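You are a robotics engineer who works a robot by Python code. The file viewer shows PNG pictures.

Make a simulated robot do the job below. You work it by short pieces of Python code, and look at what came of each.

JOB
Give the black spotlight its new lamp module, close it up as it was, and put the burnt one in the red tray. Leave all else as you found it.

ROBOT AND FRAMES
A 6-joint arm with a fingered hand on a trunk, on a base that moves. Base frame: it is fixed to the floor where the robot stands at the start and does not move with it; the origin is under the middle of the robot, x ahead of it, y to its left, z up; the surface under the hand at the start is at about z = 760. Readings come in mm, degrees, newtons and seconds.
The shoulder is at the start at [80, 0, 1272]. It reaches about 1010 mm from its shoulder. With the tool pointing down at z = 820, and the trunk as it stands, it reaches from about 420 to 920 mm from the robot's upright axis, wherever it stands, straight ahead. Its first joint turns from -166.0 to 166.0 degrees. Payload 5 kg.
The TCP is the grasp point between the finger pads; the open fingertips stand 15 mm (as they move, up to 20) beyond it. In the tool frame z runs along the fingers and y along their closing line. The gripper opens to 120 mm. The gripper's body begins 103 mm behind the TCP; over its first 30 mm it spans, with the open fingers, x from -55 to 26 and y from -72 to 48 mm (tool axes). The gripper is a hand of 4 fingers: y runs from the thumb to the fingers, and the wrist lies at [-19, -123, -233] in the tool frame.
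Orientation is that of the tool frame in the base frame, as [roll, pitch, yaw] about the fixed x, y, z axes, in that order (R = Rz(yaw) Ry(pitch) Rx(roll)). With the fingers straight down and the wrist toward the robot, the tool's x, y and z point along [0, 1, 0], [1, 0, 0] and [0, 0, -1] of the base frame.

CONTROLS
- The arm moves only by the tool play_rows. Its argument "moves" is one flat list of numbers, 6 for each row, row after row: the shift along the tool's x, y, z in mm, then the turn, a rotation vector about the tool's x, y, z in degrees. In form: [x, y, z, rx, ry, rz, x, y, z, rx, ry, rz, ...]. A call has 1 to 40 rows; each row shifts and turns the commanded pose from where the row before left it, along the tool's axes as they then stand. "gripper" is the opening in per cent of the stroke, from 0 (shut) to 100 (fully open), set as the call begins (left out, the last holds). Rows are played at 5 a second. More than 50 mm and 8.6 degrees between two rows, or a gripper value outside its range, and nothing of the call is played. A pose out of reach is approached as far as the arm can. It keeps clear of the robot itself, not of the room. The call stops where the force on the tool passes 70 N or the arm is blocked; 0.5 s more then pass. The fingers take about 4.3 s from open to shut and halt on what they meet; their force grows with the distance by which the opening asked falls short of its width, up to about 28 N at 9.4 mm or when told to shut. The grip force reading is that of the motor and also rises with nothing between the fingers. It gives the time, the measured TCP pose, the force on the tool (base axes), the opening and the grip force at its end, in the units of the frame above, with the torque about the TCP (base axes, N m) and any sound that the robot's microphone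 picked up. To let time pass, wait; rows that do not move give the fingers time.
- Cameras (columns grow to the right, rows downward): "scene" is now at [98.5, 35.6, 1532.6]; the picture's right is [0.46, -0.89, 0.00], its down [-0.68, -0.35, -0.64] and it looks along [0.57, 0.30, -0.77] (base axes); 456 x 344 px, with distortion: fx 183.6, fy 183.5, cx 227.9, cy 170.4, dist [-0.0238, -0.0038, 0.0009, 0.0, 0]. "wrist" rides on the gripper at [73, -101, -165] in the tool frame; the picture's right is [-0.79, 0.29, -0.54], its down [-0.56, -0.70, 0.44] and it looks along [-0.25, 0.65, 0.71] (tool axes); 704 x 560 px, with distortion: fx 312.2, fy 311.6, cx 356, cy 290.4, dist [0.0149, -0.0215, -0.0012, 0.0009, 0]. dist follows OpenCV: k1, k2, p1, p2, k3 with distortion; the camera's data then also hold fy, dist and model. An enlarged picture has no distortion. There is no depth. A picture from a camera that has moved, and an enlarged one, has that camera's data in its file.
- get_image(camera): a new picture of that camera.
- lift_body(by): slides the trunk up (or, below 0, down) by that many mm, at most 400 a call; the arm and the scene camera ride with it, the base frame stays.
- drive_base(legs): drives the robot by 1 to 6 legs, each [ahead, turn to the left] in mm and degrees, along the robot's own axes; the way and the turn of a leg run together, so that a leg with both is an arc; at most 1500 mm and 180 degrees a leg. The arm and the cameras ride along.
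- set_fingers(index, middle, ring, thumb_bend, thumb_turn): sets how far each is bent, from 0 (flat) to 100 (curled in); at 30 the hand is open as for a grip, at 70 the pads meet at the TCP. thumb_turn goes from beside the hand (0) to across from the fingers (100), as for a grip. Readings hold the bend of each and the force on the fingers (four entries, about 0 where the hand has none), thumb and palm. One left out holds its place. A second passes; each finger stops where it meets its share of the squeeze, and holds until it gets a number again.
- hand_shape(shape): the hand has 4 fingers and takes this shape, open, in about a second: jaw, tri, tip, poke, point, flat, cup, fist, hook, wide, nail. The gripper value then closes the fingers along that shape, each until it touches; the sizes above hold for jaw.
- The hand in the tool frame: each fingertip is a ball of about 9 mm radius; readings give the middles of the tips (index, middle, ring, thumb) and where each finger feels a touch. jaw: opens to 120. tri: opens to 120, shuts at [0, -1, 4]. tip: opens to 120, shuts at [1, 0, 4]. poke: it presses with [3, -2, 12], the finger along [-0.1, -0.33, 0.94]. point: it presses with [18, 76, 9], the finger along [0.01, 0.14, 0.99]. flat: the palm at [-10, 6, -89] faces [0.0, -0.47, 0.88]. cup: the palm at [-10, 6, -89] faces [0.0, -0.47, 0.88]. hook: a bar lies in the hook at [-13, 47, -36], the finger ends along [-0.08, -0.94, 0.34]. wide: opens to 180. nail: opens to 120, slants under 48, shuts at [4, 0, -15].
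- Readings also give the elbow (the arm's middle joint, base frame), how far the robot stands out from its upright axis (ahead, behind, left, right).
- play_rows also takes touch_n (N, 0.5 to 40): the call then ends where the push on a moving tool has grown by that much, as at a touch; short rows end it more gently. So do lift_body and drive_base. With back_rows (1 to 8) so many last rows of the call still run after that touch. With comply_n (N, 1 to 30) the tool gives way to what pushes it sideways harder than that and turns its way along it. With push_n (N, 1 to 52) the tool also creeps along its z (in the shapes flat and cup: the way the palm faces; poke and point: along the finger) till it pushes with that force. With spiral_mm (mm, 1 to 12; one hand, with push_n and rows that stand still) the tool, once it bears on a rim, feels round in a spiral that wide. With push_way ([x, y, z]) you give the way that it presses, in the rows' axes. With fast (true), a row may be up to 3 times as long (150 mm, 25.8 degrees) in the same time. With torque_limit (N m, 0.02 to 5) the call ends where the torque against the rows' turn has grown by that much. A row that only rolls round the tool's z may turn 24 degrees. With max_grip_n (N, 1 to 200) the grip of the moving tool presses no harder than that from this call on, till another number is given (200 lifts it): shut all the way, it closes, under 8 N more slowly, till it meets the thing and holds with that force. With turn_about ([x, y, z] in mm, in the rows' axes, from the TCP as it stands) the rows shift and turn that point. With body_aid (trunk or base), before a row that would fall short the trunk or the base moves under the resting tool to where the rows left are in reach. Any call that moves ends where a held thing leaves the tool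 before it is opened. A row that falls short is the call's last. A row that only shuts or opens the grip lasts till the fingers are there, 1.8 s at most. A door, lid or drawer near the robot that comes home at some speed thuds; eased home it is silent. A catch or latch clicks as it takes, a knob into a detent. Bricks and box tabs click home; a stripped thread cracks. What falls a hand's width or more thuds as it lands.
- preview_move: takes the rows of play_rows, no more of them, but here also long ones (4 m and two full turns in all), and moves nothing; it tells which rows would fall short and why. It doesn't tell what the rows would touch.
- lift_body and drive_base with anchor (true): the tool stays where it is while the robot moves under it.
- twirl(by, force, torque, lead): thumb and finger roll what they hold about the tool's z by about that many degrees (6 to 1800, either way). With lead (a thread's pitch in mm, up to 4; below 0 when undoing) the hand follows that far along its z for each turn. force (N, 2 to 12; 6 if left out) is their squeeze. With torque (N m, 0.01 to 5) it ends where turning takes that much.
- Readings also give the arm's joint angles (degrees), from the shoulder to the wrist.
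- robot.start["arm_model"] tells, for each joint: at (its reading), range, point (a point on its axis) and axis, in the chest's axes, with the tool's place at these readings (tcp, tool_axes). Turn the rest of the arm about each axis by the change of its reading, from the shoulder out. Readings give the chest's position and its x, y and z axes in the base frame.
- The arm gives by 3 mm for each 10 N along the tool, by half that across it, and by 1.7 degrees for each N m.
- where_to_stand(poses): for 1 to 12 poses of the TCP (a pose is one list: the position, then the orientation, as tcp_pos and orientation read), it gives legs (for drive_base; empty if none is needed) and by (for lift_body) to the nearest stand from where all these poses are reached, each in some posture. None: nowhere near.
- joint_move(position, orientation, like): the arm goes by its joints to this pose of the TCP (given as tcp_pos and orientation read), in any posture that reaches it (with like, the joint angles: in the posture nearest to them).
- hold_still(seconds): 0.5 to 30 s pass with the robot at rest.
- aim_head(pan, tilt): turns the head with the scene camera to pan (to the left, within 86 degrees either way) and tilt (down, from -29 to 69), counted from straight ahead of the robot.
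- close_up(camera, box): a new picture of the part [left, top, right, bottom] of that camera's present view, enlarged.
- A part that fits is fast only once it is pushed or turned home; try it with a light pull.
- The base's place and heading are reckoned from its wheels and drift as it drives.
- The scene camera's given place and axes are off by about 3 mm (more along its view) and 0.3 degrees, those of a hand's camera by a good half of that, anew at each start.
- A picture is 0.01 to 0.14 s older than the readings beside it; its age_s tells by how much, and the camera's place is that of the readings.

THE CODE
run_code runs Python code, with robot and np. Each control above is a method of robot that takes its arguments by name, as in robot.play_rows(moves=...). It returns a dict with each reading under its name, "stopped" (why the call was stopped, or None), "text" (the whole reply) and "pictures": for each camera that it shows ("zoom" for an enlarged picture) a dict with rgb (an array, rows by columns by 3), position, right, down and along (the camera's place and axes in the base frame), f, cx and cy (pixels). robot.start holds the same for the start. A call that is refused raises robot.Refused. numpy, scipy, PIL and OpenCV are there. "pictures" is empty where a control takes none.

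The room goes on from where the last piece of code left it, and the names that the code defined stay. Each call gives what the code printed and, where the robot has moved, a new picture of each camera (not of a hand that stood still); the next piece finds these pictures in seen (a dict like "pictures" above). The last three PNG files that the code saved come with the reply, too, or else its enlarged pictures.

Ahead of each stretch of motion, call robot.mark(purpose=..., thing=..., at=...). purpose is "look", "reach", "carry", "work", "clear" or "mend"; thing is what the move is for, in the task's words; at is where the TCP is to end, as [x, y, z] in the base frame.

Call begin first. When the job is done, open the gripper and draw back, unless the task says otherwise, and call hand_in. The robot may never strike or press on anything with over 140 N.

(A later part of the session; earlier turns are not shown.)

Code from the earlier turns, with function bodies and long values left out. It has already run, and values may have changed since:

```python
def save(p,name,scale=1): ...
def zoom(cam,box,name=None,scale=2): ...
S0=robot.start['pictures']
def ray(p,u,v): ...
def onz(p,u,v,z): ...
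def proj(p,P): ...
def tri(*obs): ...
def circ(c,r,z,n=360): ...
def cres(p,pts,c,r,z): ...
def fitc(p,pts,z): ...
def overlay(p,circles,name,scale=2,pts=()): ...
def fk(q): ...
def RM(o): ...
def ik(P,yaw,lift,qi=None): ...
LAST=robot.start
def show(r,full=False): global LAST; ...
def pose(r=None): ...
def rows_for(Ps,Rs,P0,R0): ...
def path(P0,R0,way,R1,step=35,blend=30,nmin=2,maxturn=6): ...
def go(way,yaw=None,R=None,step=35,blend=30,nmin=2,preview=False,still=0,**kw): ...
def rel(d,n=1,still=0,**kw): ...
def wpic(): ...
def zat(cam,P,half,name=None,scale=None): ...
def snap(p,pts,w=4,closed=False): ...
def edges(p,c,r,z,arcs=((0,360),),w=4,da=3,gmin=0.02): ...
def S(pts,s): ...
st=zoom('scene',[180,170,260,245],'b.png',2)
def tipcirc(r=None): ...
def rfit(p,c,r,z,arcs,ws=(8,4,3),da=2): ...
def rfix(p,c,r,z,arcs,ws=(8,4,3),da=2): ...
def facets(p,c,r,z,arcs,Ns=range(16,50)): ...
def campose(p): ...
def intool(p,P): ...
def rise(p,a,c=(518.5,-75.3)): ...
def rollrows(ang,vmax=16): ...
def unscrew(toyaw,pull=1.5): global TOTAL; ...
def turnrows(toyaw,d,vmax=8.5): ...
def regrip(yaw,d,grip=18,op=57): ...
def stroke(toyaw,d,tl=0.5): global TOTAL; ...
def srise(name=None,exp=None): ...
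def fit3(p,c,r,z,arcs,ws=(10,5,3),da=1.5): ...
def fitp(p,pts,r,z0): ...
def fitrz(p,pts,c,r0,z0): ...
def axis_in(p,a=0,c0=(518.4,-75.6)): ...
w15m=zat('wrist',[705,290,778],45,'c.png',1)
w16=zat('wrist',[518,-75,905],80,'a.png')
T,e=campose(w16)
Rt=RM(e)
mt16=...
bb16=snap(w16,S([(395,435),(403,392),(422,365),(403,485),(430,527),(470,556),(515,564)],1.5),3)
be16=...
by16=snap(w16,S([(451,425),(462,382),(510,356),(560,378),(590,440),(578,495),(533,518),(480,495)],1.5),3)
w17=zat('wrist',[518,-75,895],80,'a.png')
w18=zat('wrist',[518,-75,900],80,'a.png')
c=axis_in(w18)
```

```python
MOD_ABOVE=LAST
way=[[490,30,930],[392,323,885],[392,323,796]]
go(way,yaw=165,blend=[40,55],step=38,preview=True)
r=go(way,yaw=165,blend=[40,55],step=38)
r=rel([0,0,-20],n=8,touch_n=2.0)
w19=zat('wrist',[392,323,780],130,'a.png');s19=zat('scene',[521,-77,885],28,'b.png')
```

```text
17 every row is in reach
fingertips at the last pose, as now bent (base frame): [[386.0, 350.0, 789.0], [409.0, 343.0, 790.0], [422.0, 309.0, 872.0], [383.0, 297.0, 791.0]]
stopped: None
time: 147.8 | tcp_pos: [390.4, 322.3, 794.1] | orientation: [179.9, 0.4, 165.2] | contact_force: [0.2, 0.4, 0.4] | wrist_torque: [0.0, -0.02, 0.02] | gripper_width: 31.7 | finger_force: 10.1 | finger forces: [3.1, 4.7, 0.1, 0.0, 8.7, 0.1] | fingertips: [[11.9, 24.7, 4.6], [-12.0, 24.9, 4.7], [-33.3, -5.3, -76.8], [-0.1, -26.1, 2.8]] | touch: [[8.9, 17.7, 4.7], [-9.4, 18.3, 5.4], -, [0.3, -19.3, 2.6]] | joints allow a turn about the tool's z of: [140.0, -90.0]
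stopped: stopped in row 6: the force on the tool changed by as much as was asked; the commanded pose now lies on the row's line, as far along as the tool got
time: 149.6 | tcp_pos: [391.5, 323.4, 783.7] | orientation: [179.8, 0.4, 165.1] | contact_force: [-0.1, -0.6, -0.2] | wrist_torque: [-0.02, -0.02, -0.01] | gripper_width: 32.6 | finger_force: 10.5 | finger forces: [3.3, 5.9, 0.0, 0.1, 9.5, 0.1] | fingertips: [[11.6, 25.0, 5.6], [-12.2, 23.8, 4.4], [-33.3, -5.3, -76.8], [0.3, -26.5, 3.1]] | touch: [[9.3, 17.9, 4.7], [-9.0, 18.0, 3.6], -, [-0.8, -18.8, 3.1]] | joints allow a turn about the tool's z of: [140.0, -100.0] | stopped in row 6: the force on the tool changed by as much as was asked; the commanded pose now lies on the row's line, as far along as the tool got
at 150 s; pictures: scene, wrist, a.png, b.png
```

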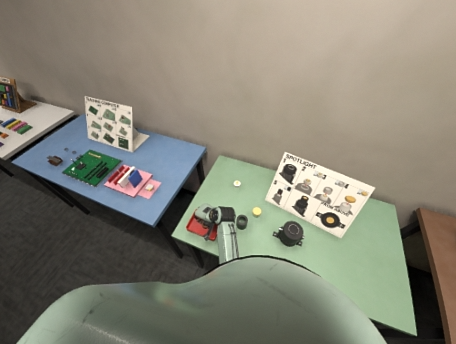

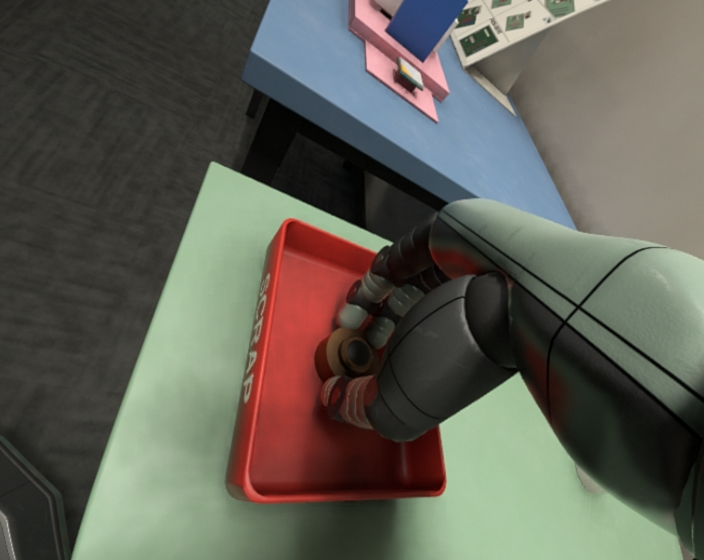

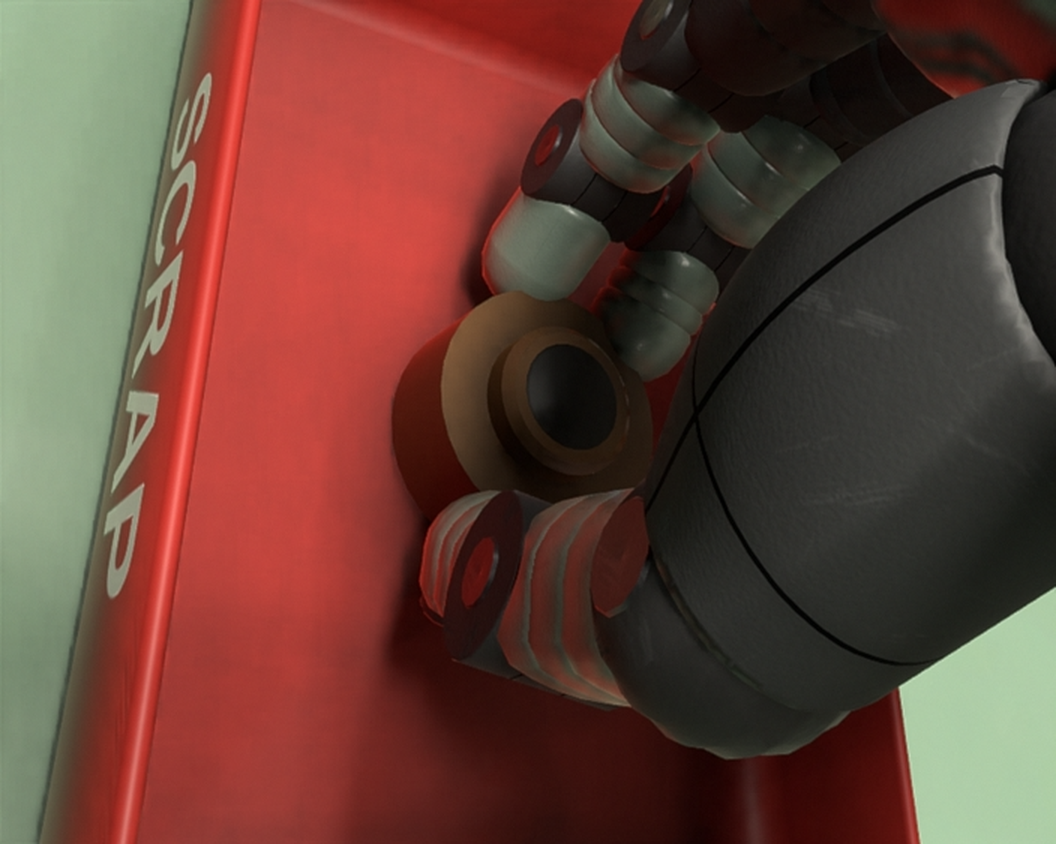

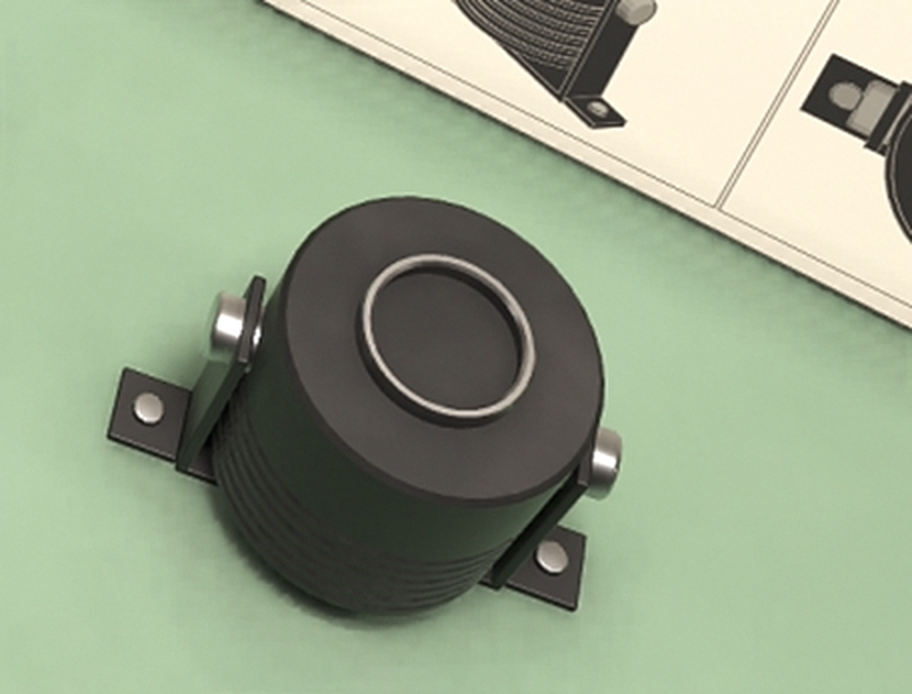

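```python
robot.mark(purpose='clear',thing='burnt lamp module',at=[392,323,850])
r=show(robot.play_rows(moves=[0.]*6,gripper=47))
robot.mark(purpose='reach',thing='new lamp module',at=[703,290,781])
P,_=pose()
way=[[P[0],P[1],865],[703.3,290,850],[703.3,290,808]]
go(way,blend=[45,38],step=38,preview=True)
r=go(way,blend=[45,38],step=38,still=2)
w20=zat('wrist',[703,290,785],70,'a.png');s20=zat('scene',[392,323,780],36,'b.png')
print(campose(w20))
```

```text
stopped: None
time: 151.1 | tcp_pos: [391.5, 323.4, 783.7] | orientation: [179.9, 0.4, 165.1] | contact_force: [0.6, -0.1, -0.2] | mean force: [0.13, 0.24, 0.21] | wrist_torque: [0.0, -0.02, 0.02] | gripper_width: 56.1 | finger_force: 0.0 | finger forces: [0.0, 0.1, 0.0, 0.0, 0.0, 0.0] | fingertips: [[11.6, 37.3, 4.7], [-12.3, 36.9, 5.0], [-32.5, -7.8, -65.9], [0.1, -39.3, 3.2]] | joints allow a turn about the tool's z of: [140.0, -100.0]
14 every row is in reach
fingertips at the last pose, as now bent (base frame): [[724.0, 322.0, 802.0], [739.0, 304.0, 802.0], [719.0, 259.0, 873.0], [673.0, 265.0, 805.0]]
stopped: None
time: 154.4 | tcp_pos: [702.7, 291.3, 807.0] | orientation: [-179.6, -0.2, 130.0] | contact_force: [0.6, -0.2, -0.6] | mean force: [-0.01, 0.06, -0.33] | wrist_torque: [0.03, -0.02, 0.01] | gripper_width: 56.2 | finger_force: 0.1 | finger forces: [0.1, 0.0, 0.0, 0.0, 0.1, 0.0] | fingertips: [[11.6, 37.3, 4.7], [-12.3, 36.9, 5.0], [-33.5, -7.7, -65.2], [0.1, -39.3, 3.2]] | joints allow a turn about the tool's z of: [80.0, -40.0]
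(array([703.231, 289.438, 805.667]), array([-179.576,   -0.302,  130.128]))
at 154 s; pictures: scene, wrist, a.png, b.png
```

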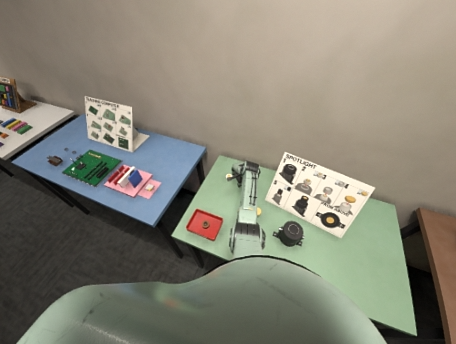

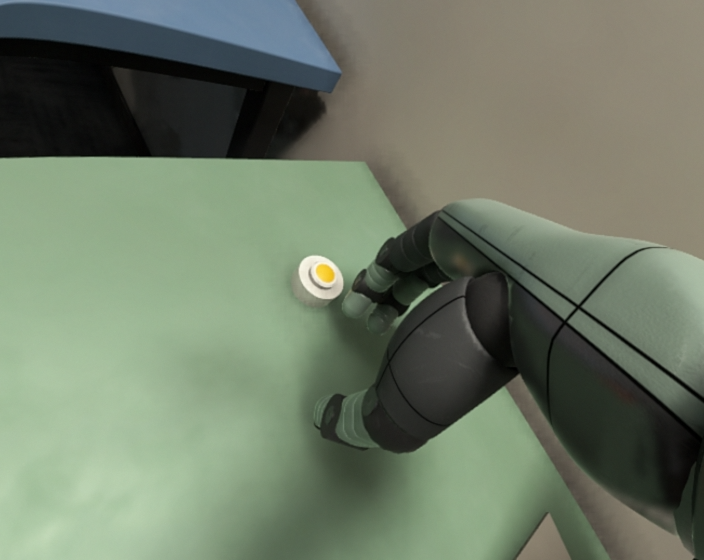

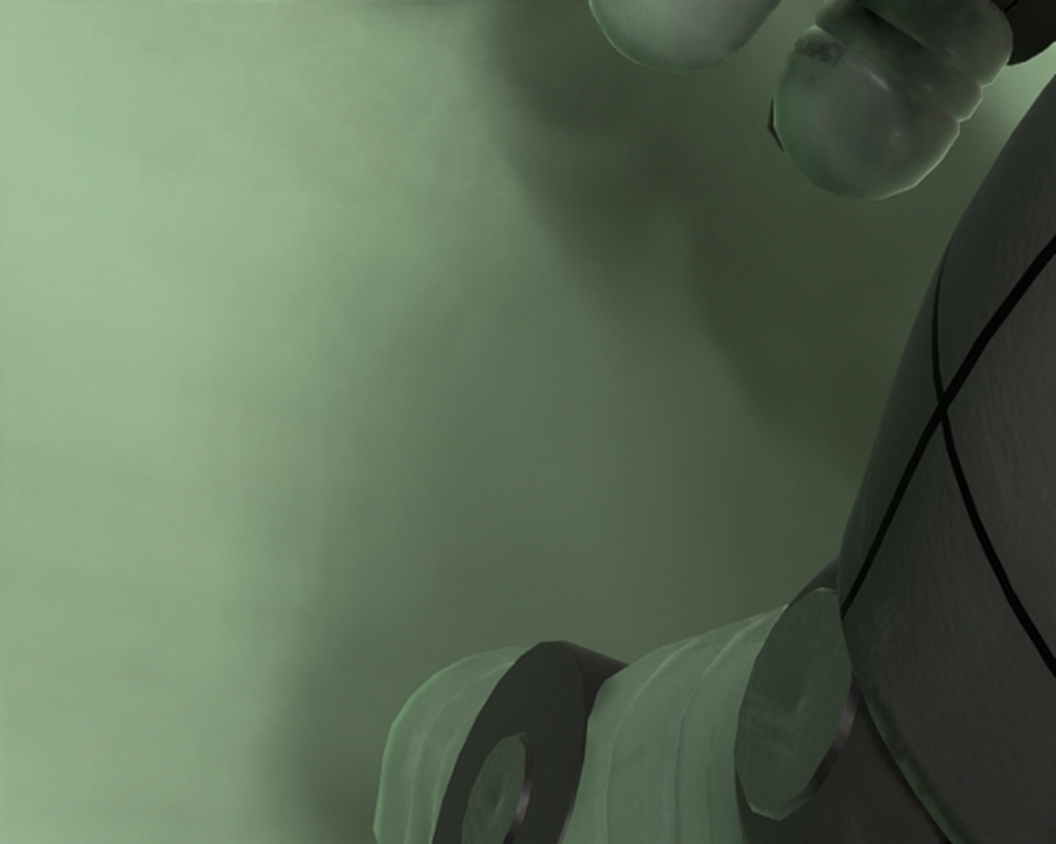

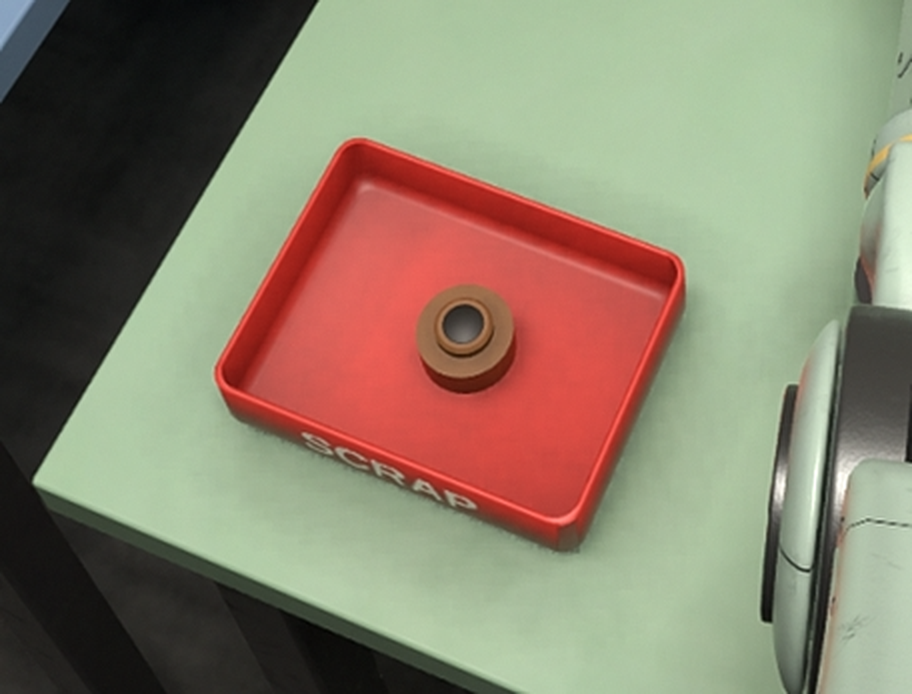

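```python
print(LAST['text'])
p=robot.get_image(camera='wrist')['pictures']['wrist']
print('corner',onz(p,365,162,764),'start',onz(S0['wrist'],252,79,764),'module',onz(p,320,277,781.5),p['age_s'])
print('w15m',fitc(w15m,[(221,195),(235,162),(268,152),(455,295),(466,345),(450,378),(415,388),(340,355),(275,298),(235,240)],781.5))
w20=zoom('wrist',[260,230,400,342],'a.png',1.5)
s20=zoom('scene',[212,155,276,203],'b.png',2)
```

```text
time: 154.4
tcp_pos: [702.7, 291.3, 807.0]
orientation: [-179.6, -0.2, 130.0]
contact_force: [0.6, -0.2, -0.6]
mean force: [-0.01, 0.06, -0.33]
wrist_torque: [0.03, -0.02, 0.01]
gripper_width: 56.2
finger_force: 0.1
shape: tri
bend: [51.0, 51.0, 95.0, 51.0, 100.0]
finger forces: [0.1, 0.0, 0.0, 0.0, 0.1, 0.0]
fingertips: [[11.6, 37.3, 4.7], [-12.3, 36.9, 5.0], [-33.5, -7.7, -65.2], [0.1, -39.3, 3.2]]
joint angles: [-19.9, 30.4, 0.0, 57.6, 14.9, -54.1, -25.2]
elbow: [307.5, 80.4, 1089.0]
joints allow a turn about the tool's z of: [80.0, -40.0]
trunk travel left (down, up): [-702.0, 138.0]
robot x, y, heading: [1.5, -1.0, 0.0]
stands out: [779.0, 296.0, 351.0, 338.0]
chest position: [-0.8, 0.2, 1422.7]
chest axes: [[1.0, 0.0, -0.0002], [0.0, 1.0, -0.0002], [0.0002, 0.0002, 1.0]]
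head pan, tilt: [27.5, 49.9]
corner [879.211 508.886 764.   ] start [880.351 509.903 764.   ] module [725.844 358.05  781.5  ] 0.069
w15m (array([700.008, 288.797,  19.623]), 0.55)
at 154 s; pictures: a.png, b.png
```

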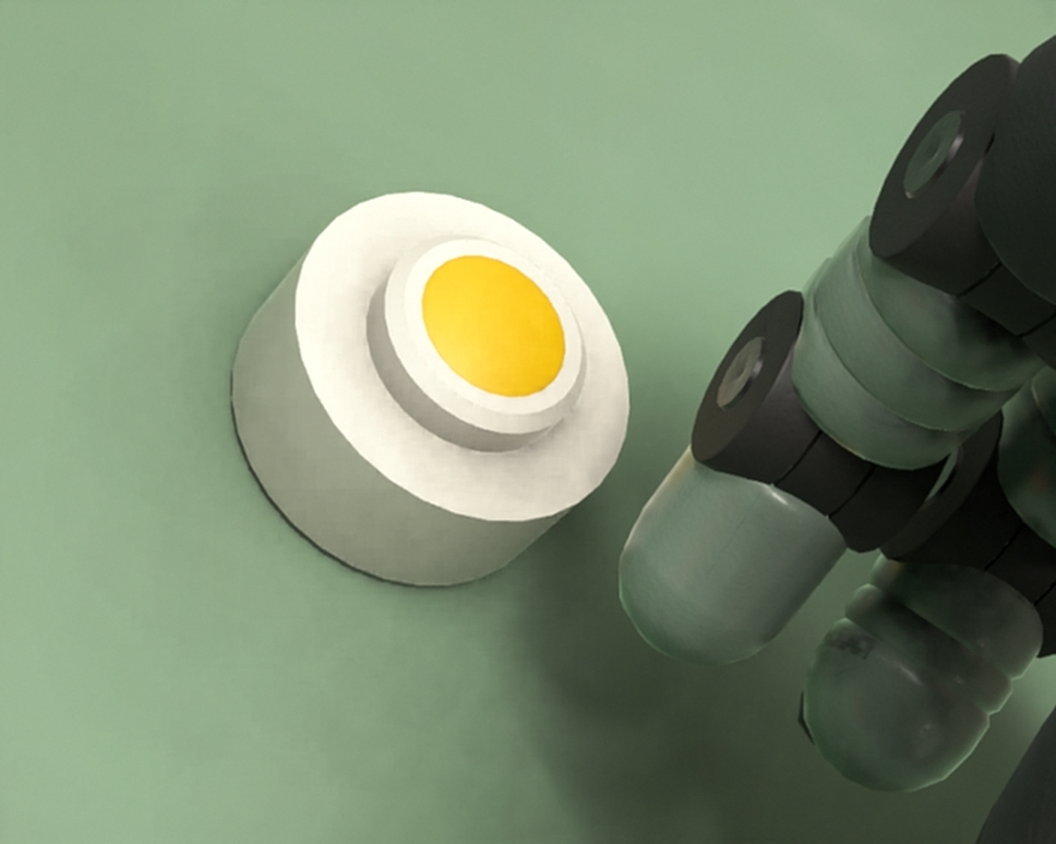

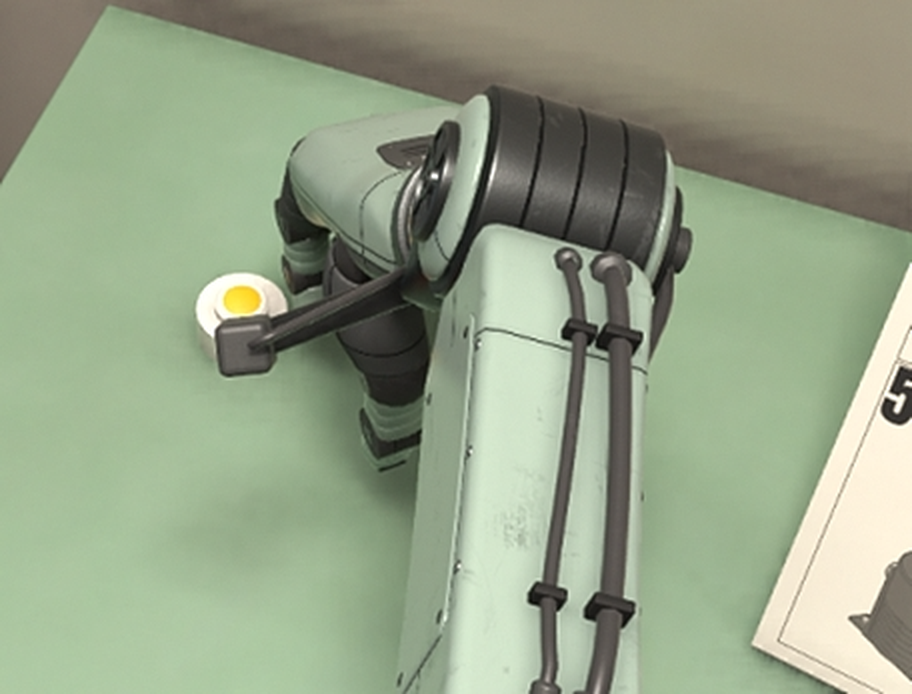

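```python
m20=snap(w20,S([(295,310),(305,255),(345,210),(415,192),(490,210),(560,258),(610,325),(630,400),(615,465),(570,508),(505,522),(420,500),(350,442),(308,375)],1.5),3)
q=fitp(w20,m20,19.9,781);print(q,fitc(w20,m20,781))
tgt=q[0]+(pose()[0]-campose(w20)[0])
robot.mark(purpose='reach',thing='new lamp module',at=[float(tgt[0]),float(tgt[1]),781])
P,_=pose()
r=go([[(P[0]+tgt[0])/2,(P[1]+tgt[1])/2,819],[tgt[0],tgt[1],812]],blend=30,step=22,still=2)
w21=zat('wrist',[tgt[0],tgt[1],785],70,'a.png')
print(campose(w21))
```

```text
(array([728.007, 358.082, 781.283]), 0.09) (array([728.225, 358.198,  19.929]), 0.09)
stopped: None
time: 155.9 | tcp_pos: [726.9, 356.5, 813.6] | orientation: [179.9, -0.1, 130.1] | contact_force: [0.1, -0.2, 0.2] | mean force: [0.4, 0.34, -0.11] | wrist_torque: [-0.01, -0.01, -0.03] | gripper_width: 56.2 | finger_force: 0.1 | finger forces: [0.0, 0.0, 0.0, 0.0, 0.0, 0.0] | fingertips: [[11.6, 37.3, 4.7], [-12.3, 36.9, 5.0], [-33.5, -7.7, -65.2], [0.1, -39.3, 3.2]] | joints allow a turn about the tool's z of: [60.0, -20.0]
(array([725.916, 357.218, 814.243]), array([-179.932,   -0.029,  130.182]))
at 156 s; pictures: scene, wrist, a.png
```

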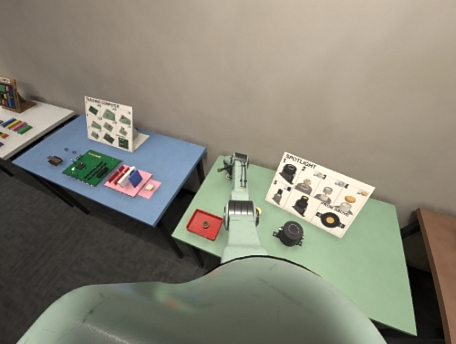

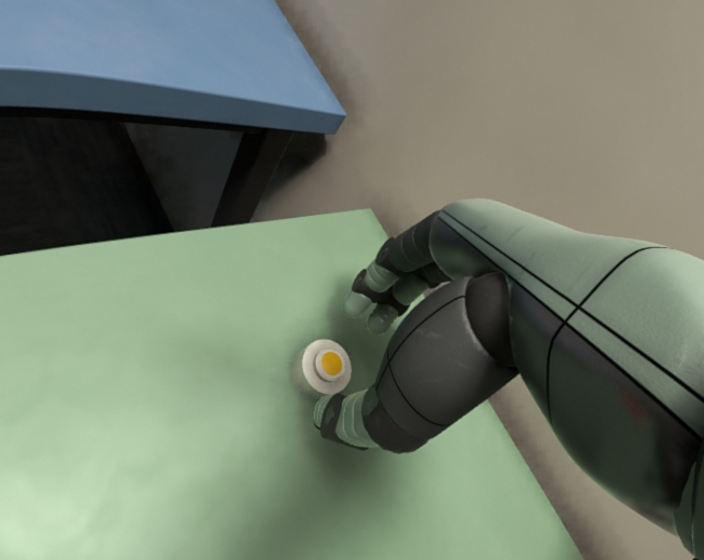

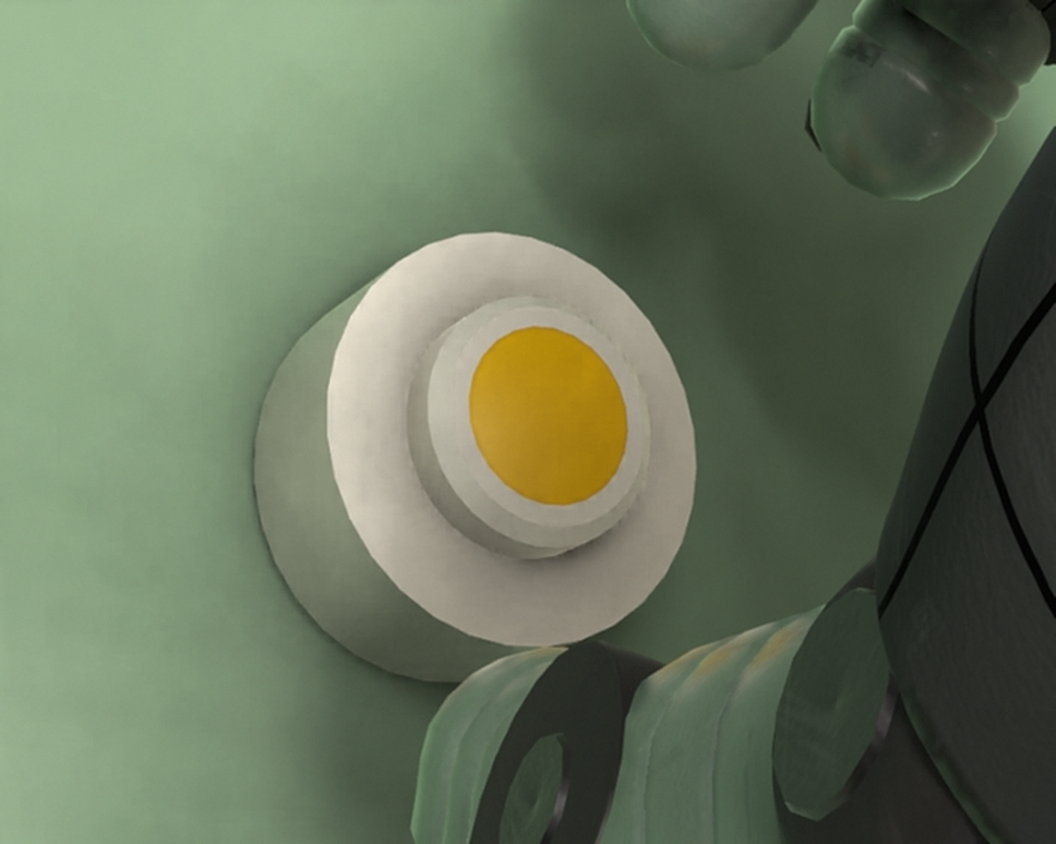

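```python
print('ref',rfit(w16,(517.81,-75.8),19.9,897.05,[(-80,215)],ws=(4,3)))
RMOD=rfit(w16,(517.81,-75.8),19.9,897.05,[(-80,215)],ws=(4,3))[0][2]
m21=snap(w21,S([(327,410),(340,335),(380,275),(435,241),(495,232),(570,255),(640,315),(682,390),(696,470),(680,550),(630,615),(545,646),(460,630),(390,580),(342,500)],1.5),3)
q=fitp(w21,m21,RMOD,781);q=fit3(w21,q[0][:2],RMOD,q[0][2],[(-80,215)],ws=(4,3));print(q)
d=intool(w21,q[0]);print(d)
mv=d-np.array([-0.6,0.1,-0.3])
t=robot.preview_move(moves=[*map(float,mv),0,0,0])['text'];print(t)
if t.startswith('every'):
    r=show(robot.play_rows(moves=[float(mv[0]/2),float(mv[1]/2),float(mv[2]/4),0,0,0]*2+[0,0,float(mv[2]/4),0,0,0]*2+[0.]*6,touch_n=3))
    w22=zat('wrist',q[0],70,'a.png')
    q2=fit3(w22,q[0][:2],RMOD,q[0][2],[(-50,200)],ws=(16,8,4,3));print(q2,intool(w22,q2[0]),campose(w22))
    overlay(w22,[(q2[0][:2],RMOD,q2[0][2])],'a.png',1.5)
```

```text
ref (array([517.801, -75.853,  19.858]), 0.025, 143)
(array([726.91 , 359.411, 784.067]), 0.03, 197)
[ 1.019  2.211 30.173]
every row is in reach
fingertips at the last pose, as now bent (base frame): [[750.0, 393.0, 777.0], [764.0, 376.0, 777.0], [743.0, 330.0, 847.0], [699.0, 336.0, 779.0]]
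stopped: None
time: 157.5 | tcp_pos: [729.7, 360.9, 783.4] | orientation: [179.8, -0.1, 130.1] | contact_force: [0.3, -0.3, 0.6] | wrist_torque: [-0.01, -0.02, -0.01] | gripper_width: 56.2 | finger_force: 0.1 | finger forces: [0.0, 0.1, 0.1, 0.0, 0.0, 0.0] | fingertips: [[11.6, 37.3, 4.7], [-12.3, 36.9, 5.0], [-33.5, -7.7, -65.2], [0.1, -39.3, 3.2]] | joints allow a turn about the tool's z of: [40.0, 0.0]
(array([727.565, 359.918, 783.056]), 0.028, 165) [-0.924 -1.658 -0.149] (array([728.237, 361.694, 782.911]), array([179.93 ,  -0.081, 130.138]))
at 158 s; pictures: scene, wrist, a.png
```

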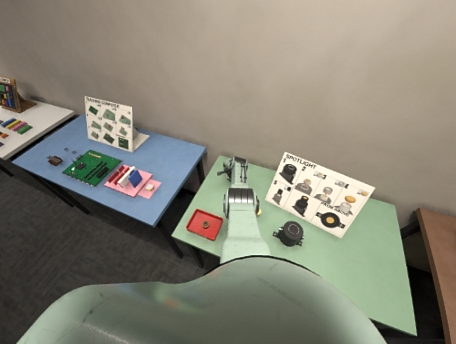

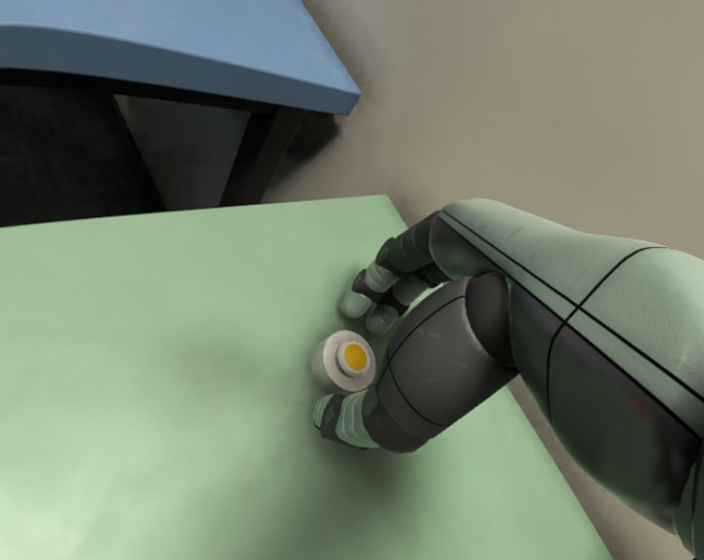

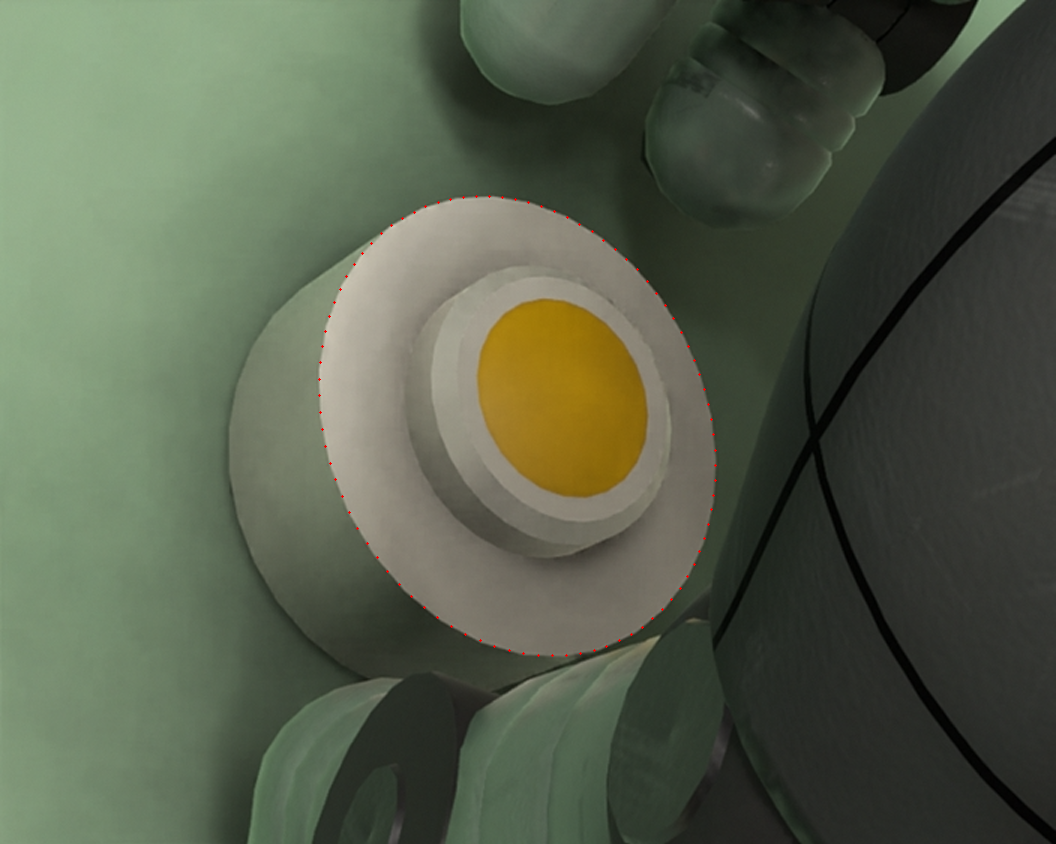

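```python
r=show(robot.play_rows(moves=[-0.2,-1.0,0.6,0,0,0]+[0.]*6*10,gripper=0,max_grip_n=10));print(tipcirc())
def held_mod(name=None,half=70,tz=-0.7,arcs=[(60,200),(-75,-15)]):
    p0=robot.get_image(camera='wrist')['pictures']['wrist'];T,e=campose(p0);g=T+RM(e)@[-0.7,-0.2,tz]
    p=zat('wrist',g+[0,0,-8],half)
    q=fit3(p,g[:2],RMOD,g[2],arcs,ws=(12,6,4,3));y=fit3(p,q[0][:2],8.44,q[0][2]+5.9,[(0,360)],ws=(8,4,3),da=4)
    print('top',q,'in tool',intool(p,q[0]),'chip-top',rfix(p,q[0][:2],8.44,q[0][2]+5.9,[(0,360)],ws=(8,4,3),da=4)[0]-q[0][:2])
    if name: overlay(p,[(q[0][:2],RMOD,q[0][2]),(q[0][:2],RMOD,q[0][2]-17.5)],name,1.5)
    return p,q[0]
w23,m=held_mod('a.png')
```

```text
stopped: None
time: 159.8 | tcp_pos: [727.7, 360.2, 780.3] | orientation: [179.8, -0.1, 130.1] | contact_force: [0.6, 0.3, 0.5] | mean force: [0.06, 0.01, 0.08] | wrist_torque: [0.0, 0.02, 0.01] | gripper_width: 32.0 | finger_force: 7.7 | finger forces: [4.4, 3.0, 0.1, 0.1, 7.2, 0.1] | fingertips: [[11.3, 23.2, 4.6], [-11.6, 22.5, 3.4], [-33.9, -7.0, -76.3], [0.1, -29.2, 3.1]] | touch: [[8.1, 17.4, 4.4], [-7.6, 17.1, 3.6], -, [0.9, -21.8, 3.2]] | joints allow a turn about the tool's z of: [40.0, 0.0]
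(array([ 0.607, -1.911, 27.293]), array([725.853, 359.446, 776.594]))
top (array([727.255, 359.209, 783.496]), 0.031, 113) in tool [-0.334 -1.04  -1.534] chip-top [-0.032  0.081]
at 160 s; pictures: scene, wrist, a.png
```

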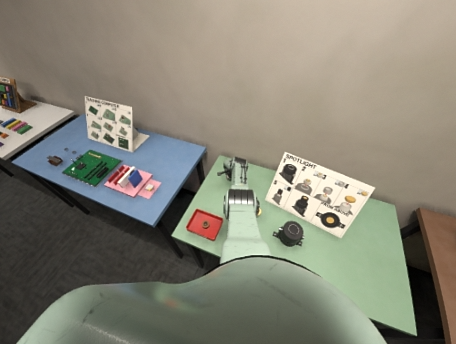

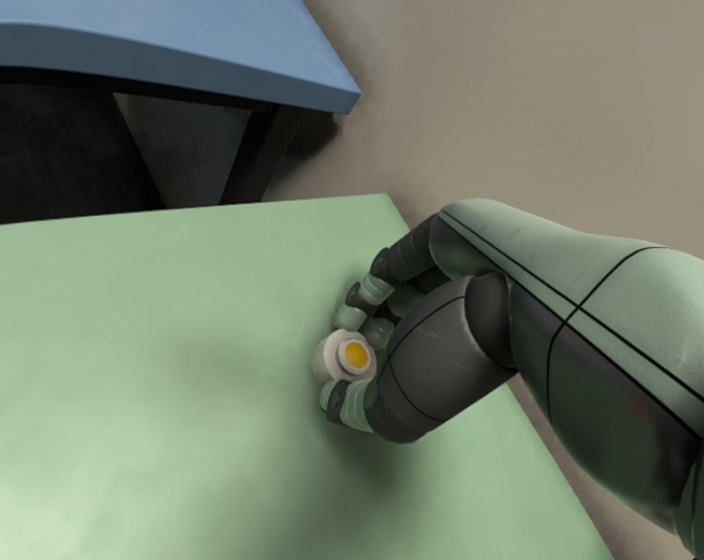

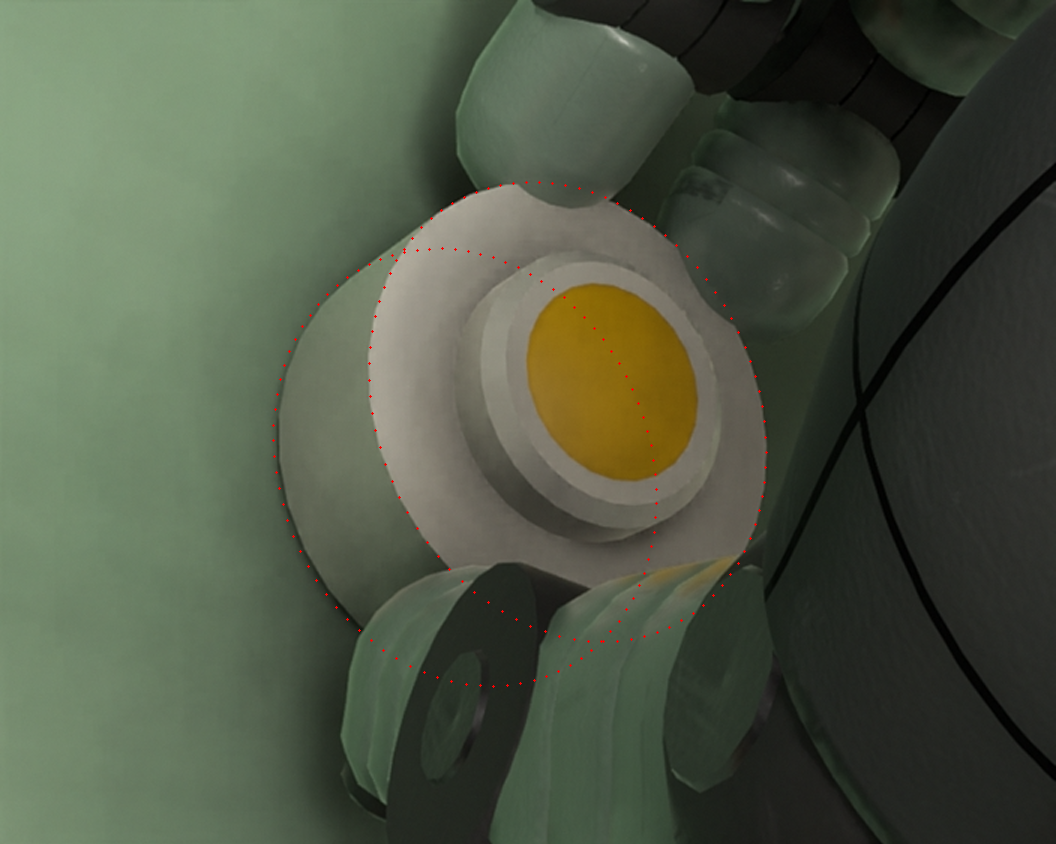

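```python
robot.mark(purpose='carry',thing='new lamp module',at=[519,-74.8,896])
P,_=pose()
way=[[P[0]-2,P[1]-1,850],[575,180,930],[519,-74.8,940],[519,-74.8,910]]
go(way,blend=[50,90,28],step=36,preview=True)
r=go(way,blend=[50,90,28],step=36,still=2)
w24,m=held_mod('a.png',80,-1.5)
c=axis_in(w24);ring=rfix(w24,c,22.99,886.6,[(115,235)],ws=(4,3));print('ring',ring,'offset',m[:2]-ring[0],campose(w24))
print('bottom',rfix(w24,m[:2],RMOD,m[2]-16.6,[(130,225)],ws=(6,3)))
s24=zat('scene',[521,-77,895],30,'b.png')
```

```text
21 every row is in reach
fingertips at the last pose, as now bent (base frame): [[530.0, -52.0, 907.0], [544.0, -69.0, 908.0], [535.0, -104.0, 988.0], [497.0, -94.0, 909.0]]
stopped: None
time: 164.5 | tcp_pos: [518.8, -74.3, 912.4] | orientation: [180.0, 0.3, 130.1] | contact_force: [-0.4, -0.3, -1.4] | mean force: [0.32, 0.07, -0.27] | wrist_torque: [-0.02, 0.01, -0.03] | gripper_width: 30.7 | finger_force: 10.1 | finger forces: [5.5, 4.0, 0.0, 0.1, 9.6, 0.1] | fingertips: [[11.3, 23.2, 4.6], [-11.1, 23.2, 5.2], [-34.1, -5.5, -78.1], [0.3, -28.3, 3.2]] | touch: [[8.1, 17.6, 4.7], [-8.8, 16.7, 5.4], -, [0.9, -21.0, 3.3]] | joints allow a turn about the tool's z of: [130.0, -30.0]
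top (array([515.856, -75.588, 917.885]), 0.107, 97) in tool [ 1.26  -3.905 -6.826] chip-top [-1.252  0.28 ]
axis (array([519.66 , -74.781]), 0.037, 54) (array([519.638, -74.863]), 0.046, 37)
ring (array([519.708, -74.707]), 0.014, 56) offset [-3.851 -0.881] (array([519.674, -74.059, 911.064]), array([-179.966,    0.344,  130.268]))
bottom (array([516.11 , -75.642]), 0.072, 45)
at 165 s; pictures: scene, wrist, a.png, b.png
```

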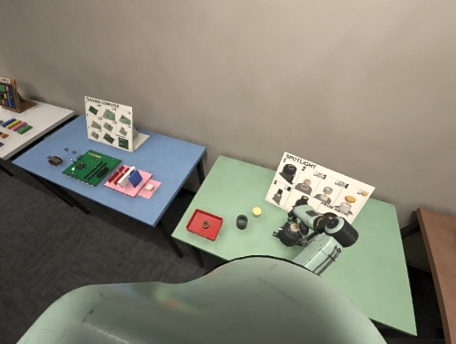

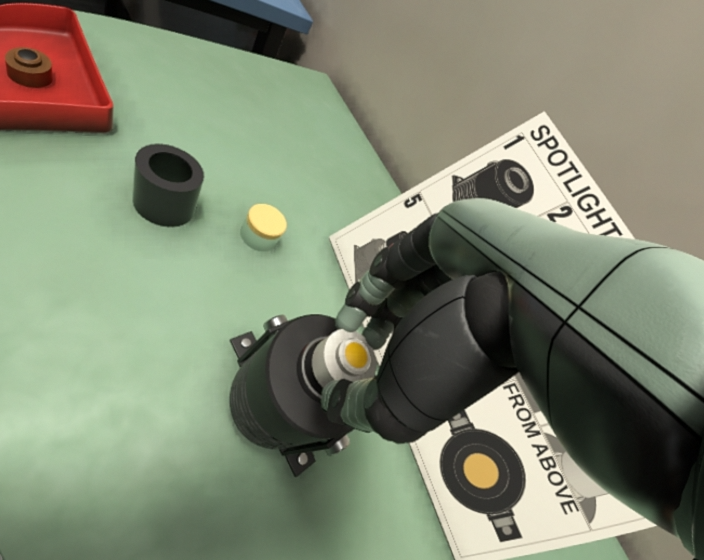

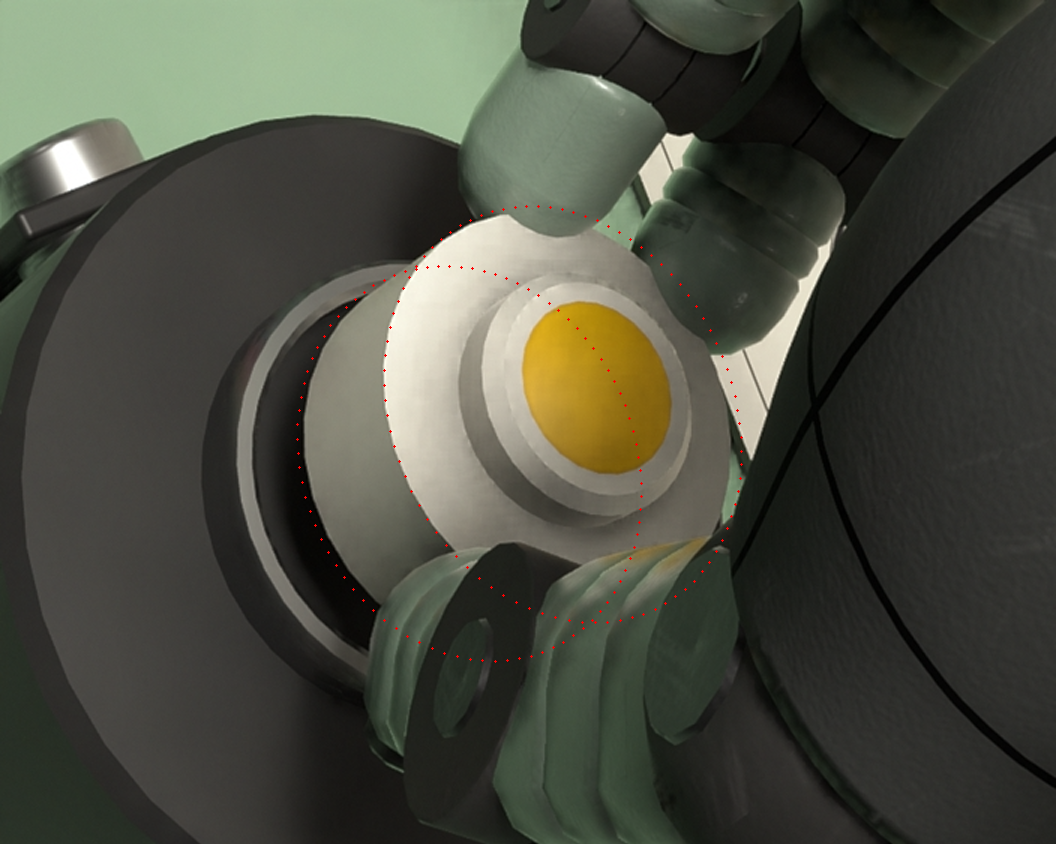

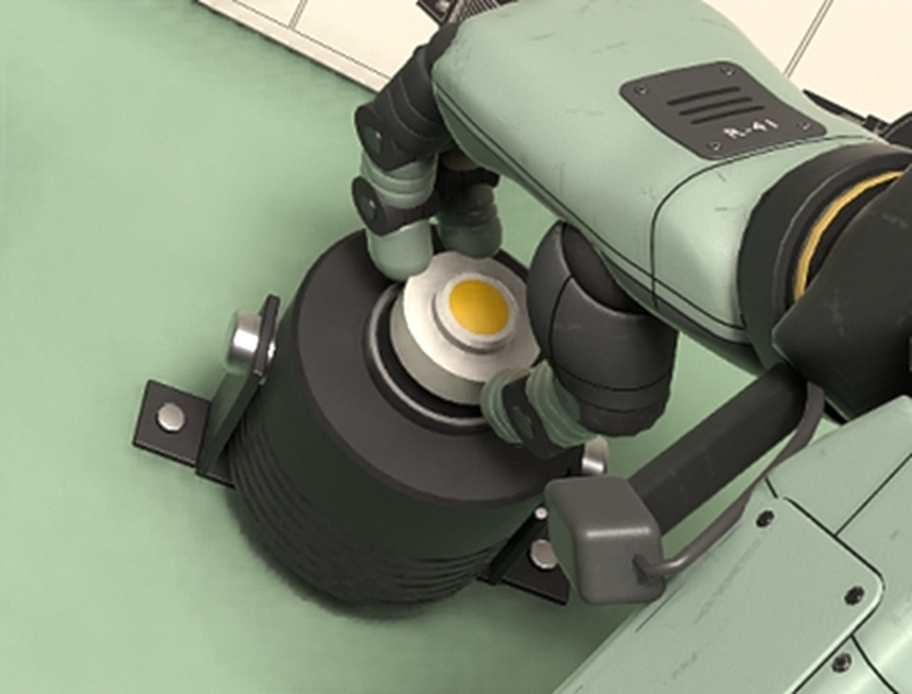

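```python
T,e=campose(w24);g=T+RM(e)@[-0.33,-1.04,-1.53]
q=fit3(w24,g[:2],RMOD,g[2],[(70,200),(-55,-15)],ws=(3,2,2));print(q,intool(w24,q[0]))
for nm,(r_,dz,arcs) in dict(top=(RMOD,0,[(70,200)]),chip=(8.44,5.9,[(0,360)]),bot=(RMOD,-16.6,[(130,225)])).items():
    a=rfix(w24,g[:2],r_,g[2]+dz,arcs,ws=(5,3));b=rfix(w23,(727.255,359.209),r_,783.496+dz,arcs,ws=(5,3))
    print(nm,a,'vs ring',a[0]-ring[0],'ref',b[0]-[727.255,359.209])
```

```text
(array([519.211, -75.043, 912.59 ]), 0.038, 99) [-0.46  -0.991 -1.522]
top (array([519.196, -75.039]), 0.038, 59) vs ring [-0.512 -0.332] ref [-0.013 -0.006]
chip (array([519.18 , -74.966]), 0.086, 180) vs ring [-0.528 -0.26 ] ref [-0.032  0.078]
bot (array([519.139, -75.22 ]), 0.023, 42) vs ring [-0.569 -0.513] ref [ 0.044 -0.142]
at 165 s; pictures: none, as the robot has not moved
```

```python
P,R=pose();d=R.T@[0.5,0.35,0]
dn=R.T@[0,0,-1.]
rows=[*map(float,d+2.5*dn),0,0,0]+[*map(float,2.5*dn),0,0,0]*2+[*map(float,1.5*dn),0,0,0]*8
r=show(robot.play_rows(moves=rows+[0.]*6,touch_n=3.5))
w25=zat('wrist',[518,-75,893],70,'a.png');s25=zat('scene',[521,-77,895],30,'b.png')
c=axis_in(w25);ring=rfix(w25,c,22.99,886.6,[(115,225)],ws=(4,3));print('ring',ring,campose(w25))
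print('top',rfix(w25,ring[0],RMOD,897.05,[(100,200)],ws=(6,3))[0]-ring[0],'chip',rfix(w25,ring[0],8.44,902.97,[(0,360)],ws=(6,3))[0]-ring[0])
c17=rfix(w17,(519.9,-75.4),22.99,886.6,[(115,225)],ws=(4,3))[0]
print('old: top',rfix(w17,c17,RMOD,897.05,[(100,200)],ws=(6,3))[0]-c17,'chip',rfix(w17,c17,8.44,902.97,[(0,360)],ws=(6,3))[0]-c17)
```

```text
stopped: stopped in row 11: the force on the tool changed by as much as was asked; the commanded pose now lies on the row's line, as far along as the tool got
time: 167.2 | tcp_pos: [519.2, -74.0, 895.8] | orientation: [180.0, 0.3, 130.1] | contact_force: [0.4, -0.5, 1.5] | wrist_torque: [-0.01, -0.04, -0.02] | gripper_width: 30.9 | finger_force: 9.8 | finger forces: [5.7, 4.3, 0.0, 0.0, 9.5, 0.0] | fingertips: [[11.3, 23.2, 4.6], [-11.1, 23.2, 5.2], [-34.1, -5.5, -78.1], [0.3, -28.3, 3.2]] | touch: [[8.7, 17.6, 4.7], [-7.5, 17.0, 5.3], -, [0.8, -21.1, 2.6]] | joints allow a turn about the tool's z of: [130.0, -40.0] | stopped in row 11: the force on the tool changed by as much as was asked; the commanded pose now lies on the row's line, as far along as the tool got
axis (array([518.619, -74.77 ]), 0.038, 50) (array([518.613, -74.798]), 0.034, 26)
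ring (array([518.733, -74.697]), 0.032, 51) (array([519.638, -73.802, 896.243]), array([179.942,   0.197, 130.063]))
top [1.02  0.017] chip [ 1.047 -0.033]
old: top [1.291 0.532] chip [1.25 0.45]
at 167 s; pictures: scene, wrist, a.png, b.png
```

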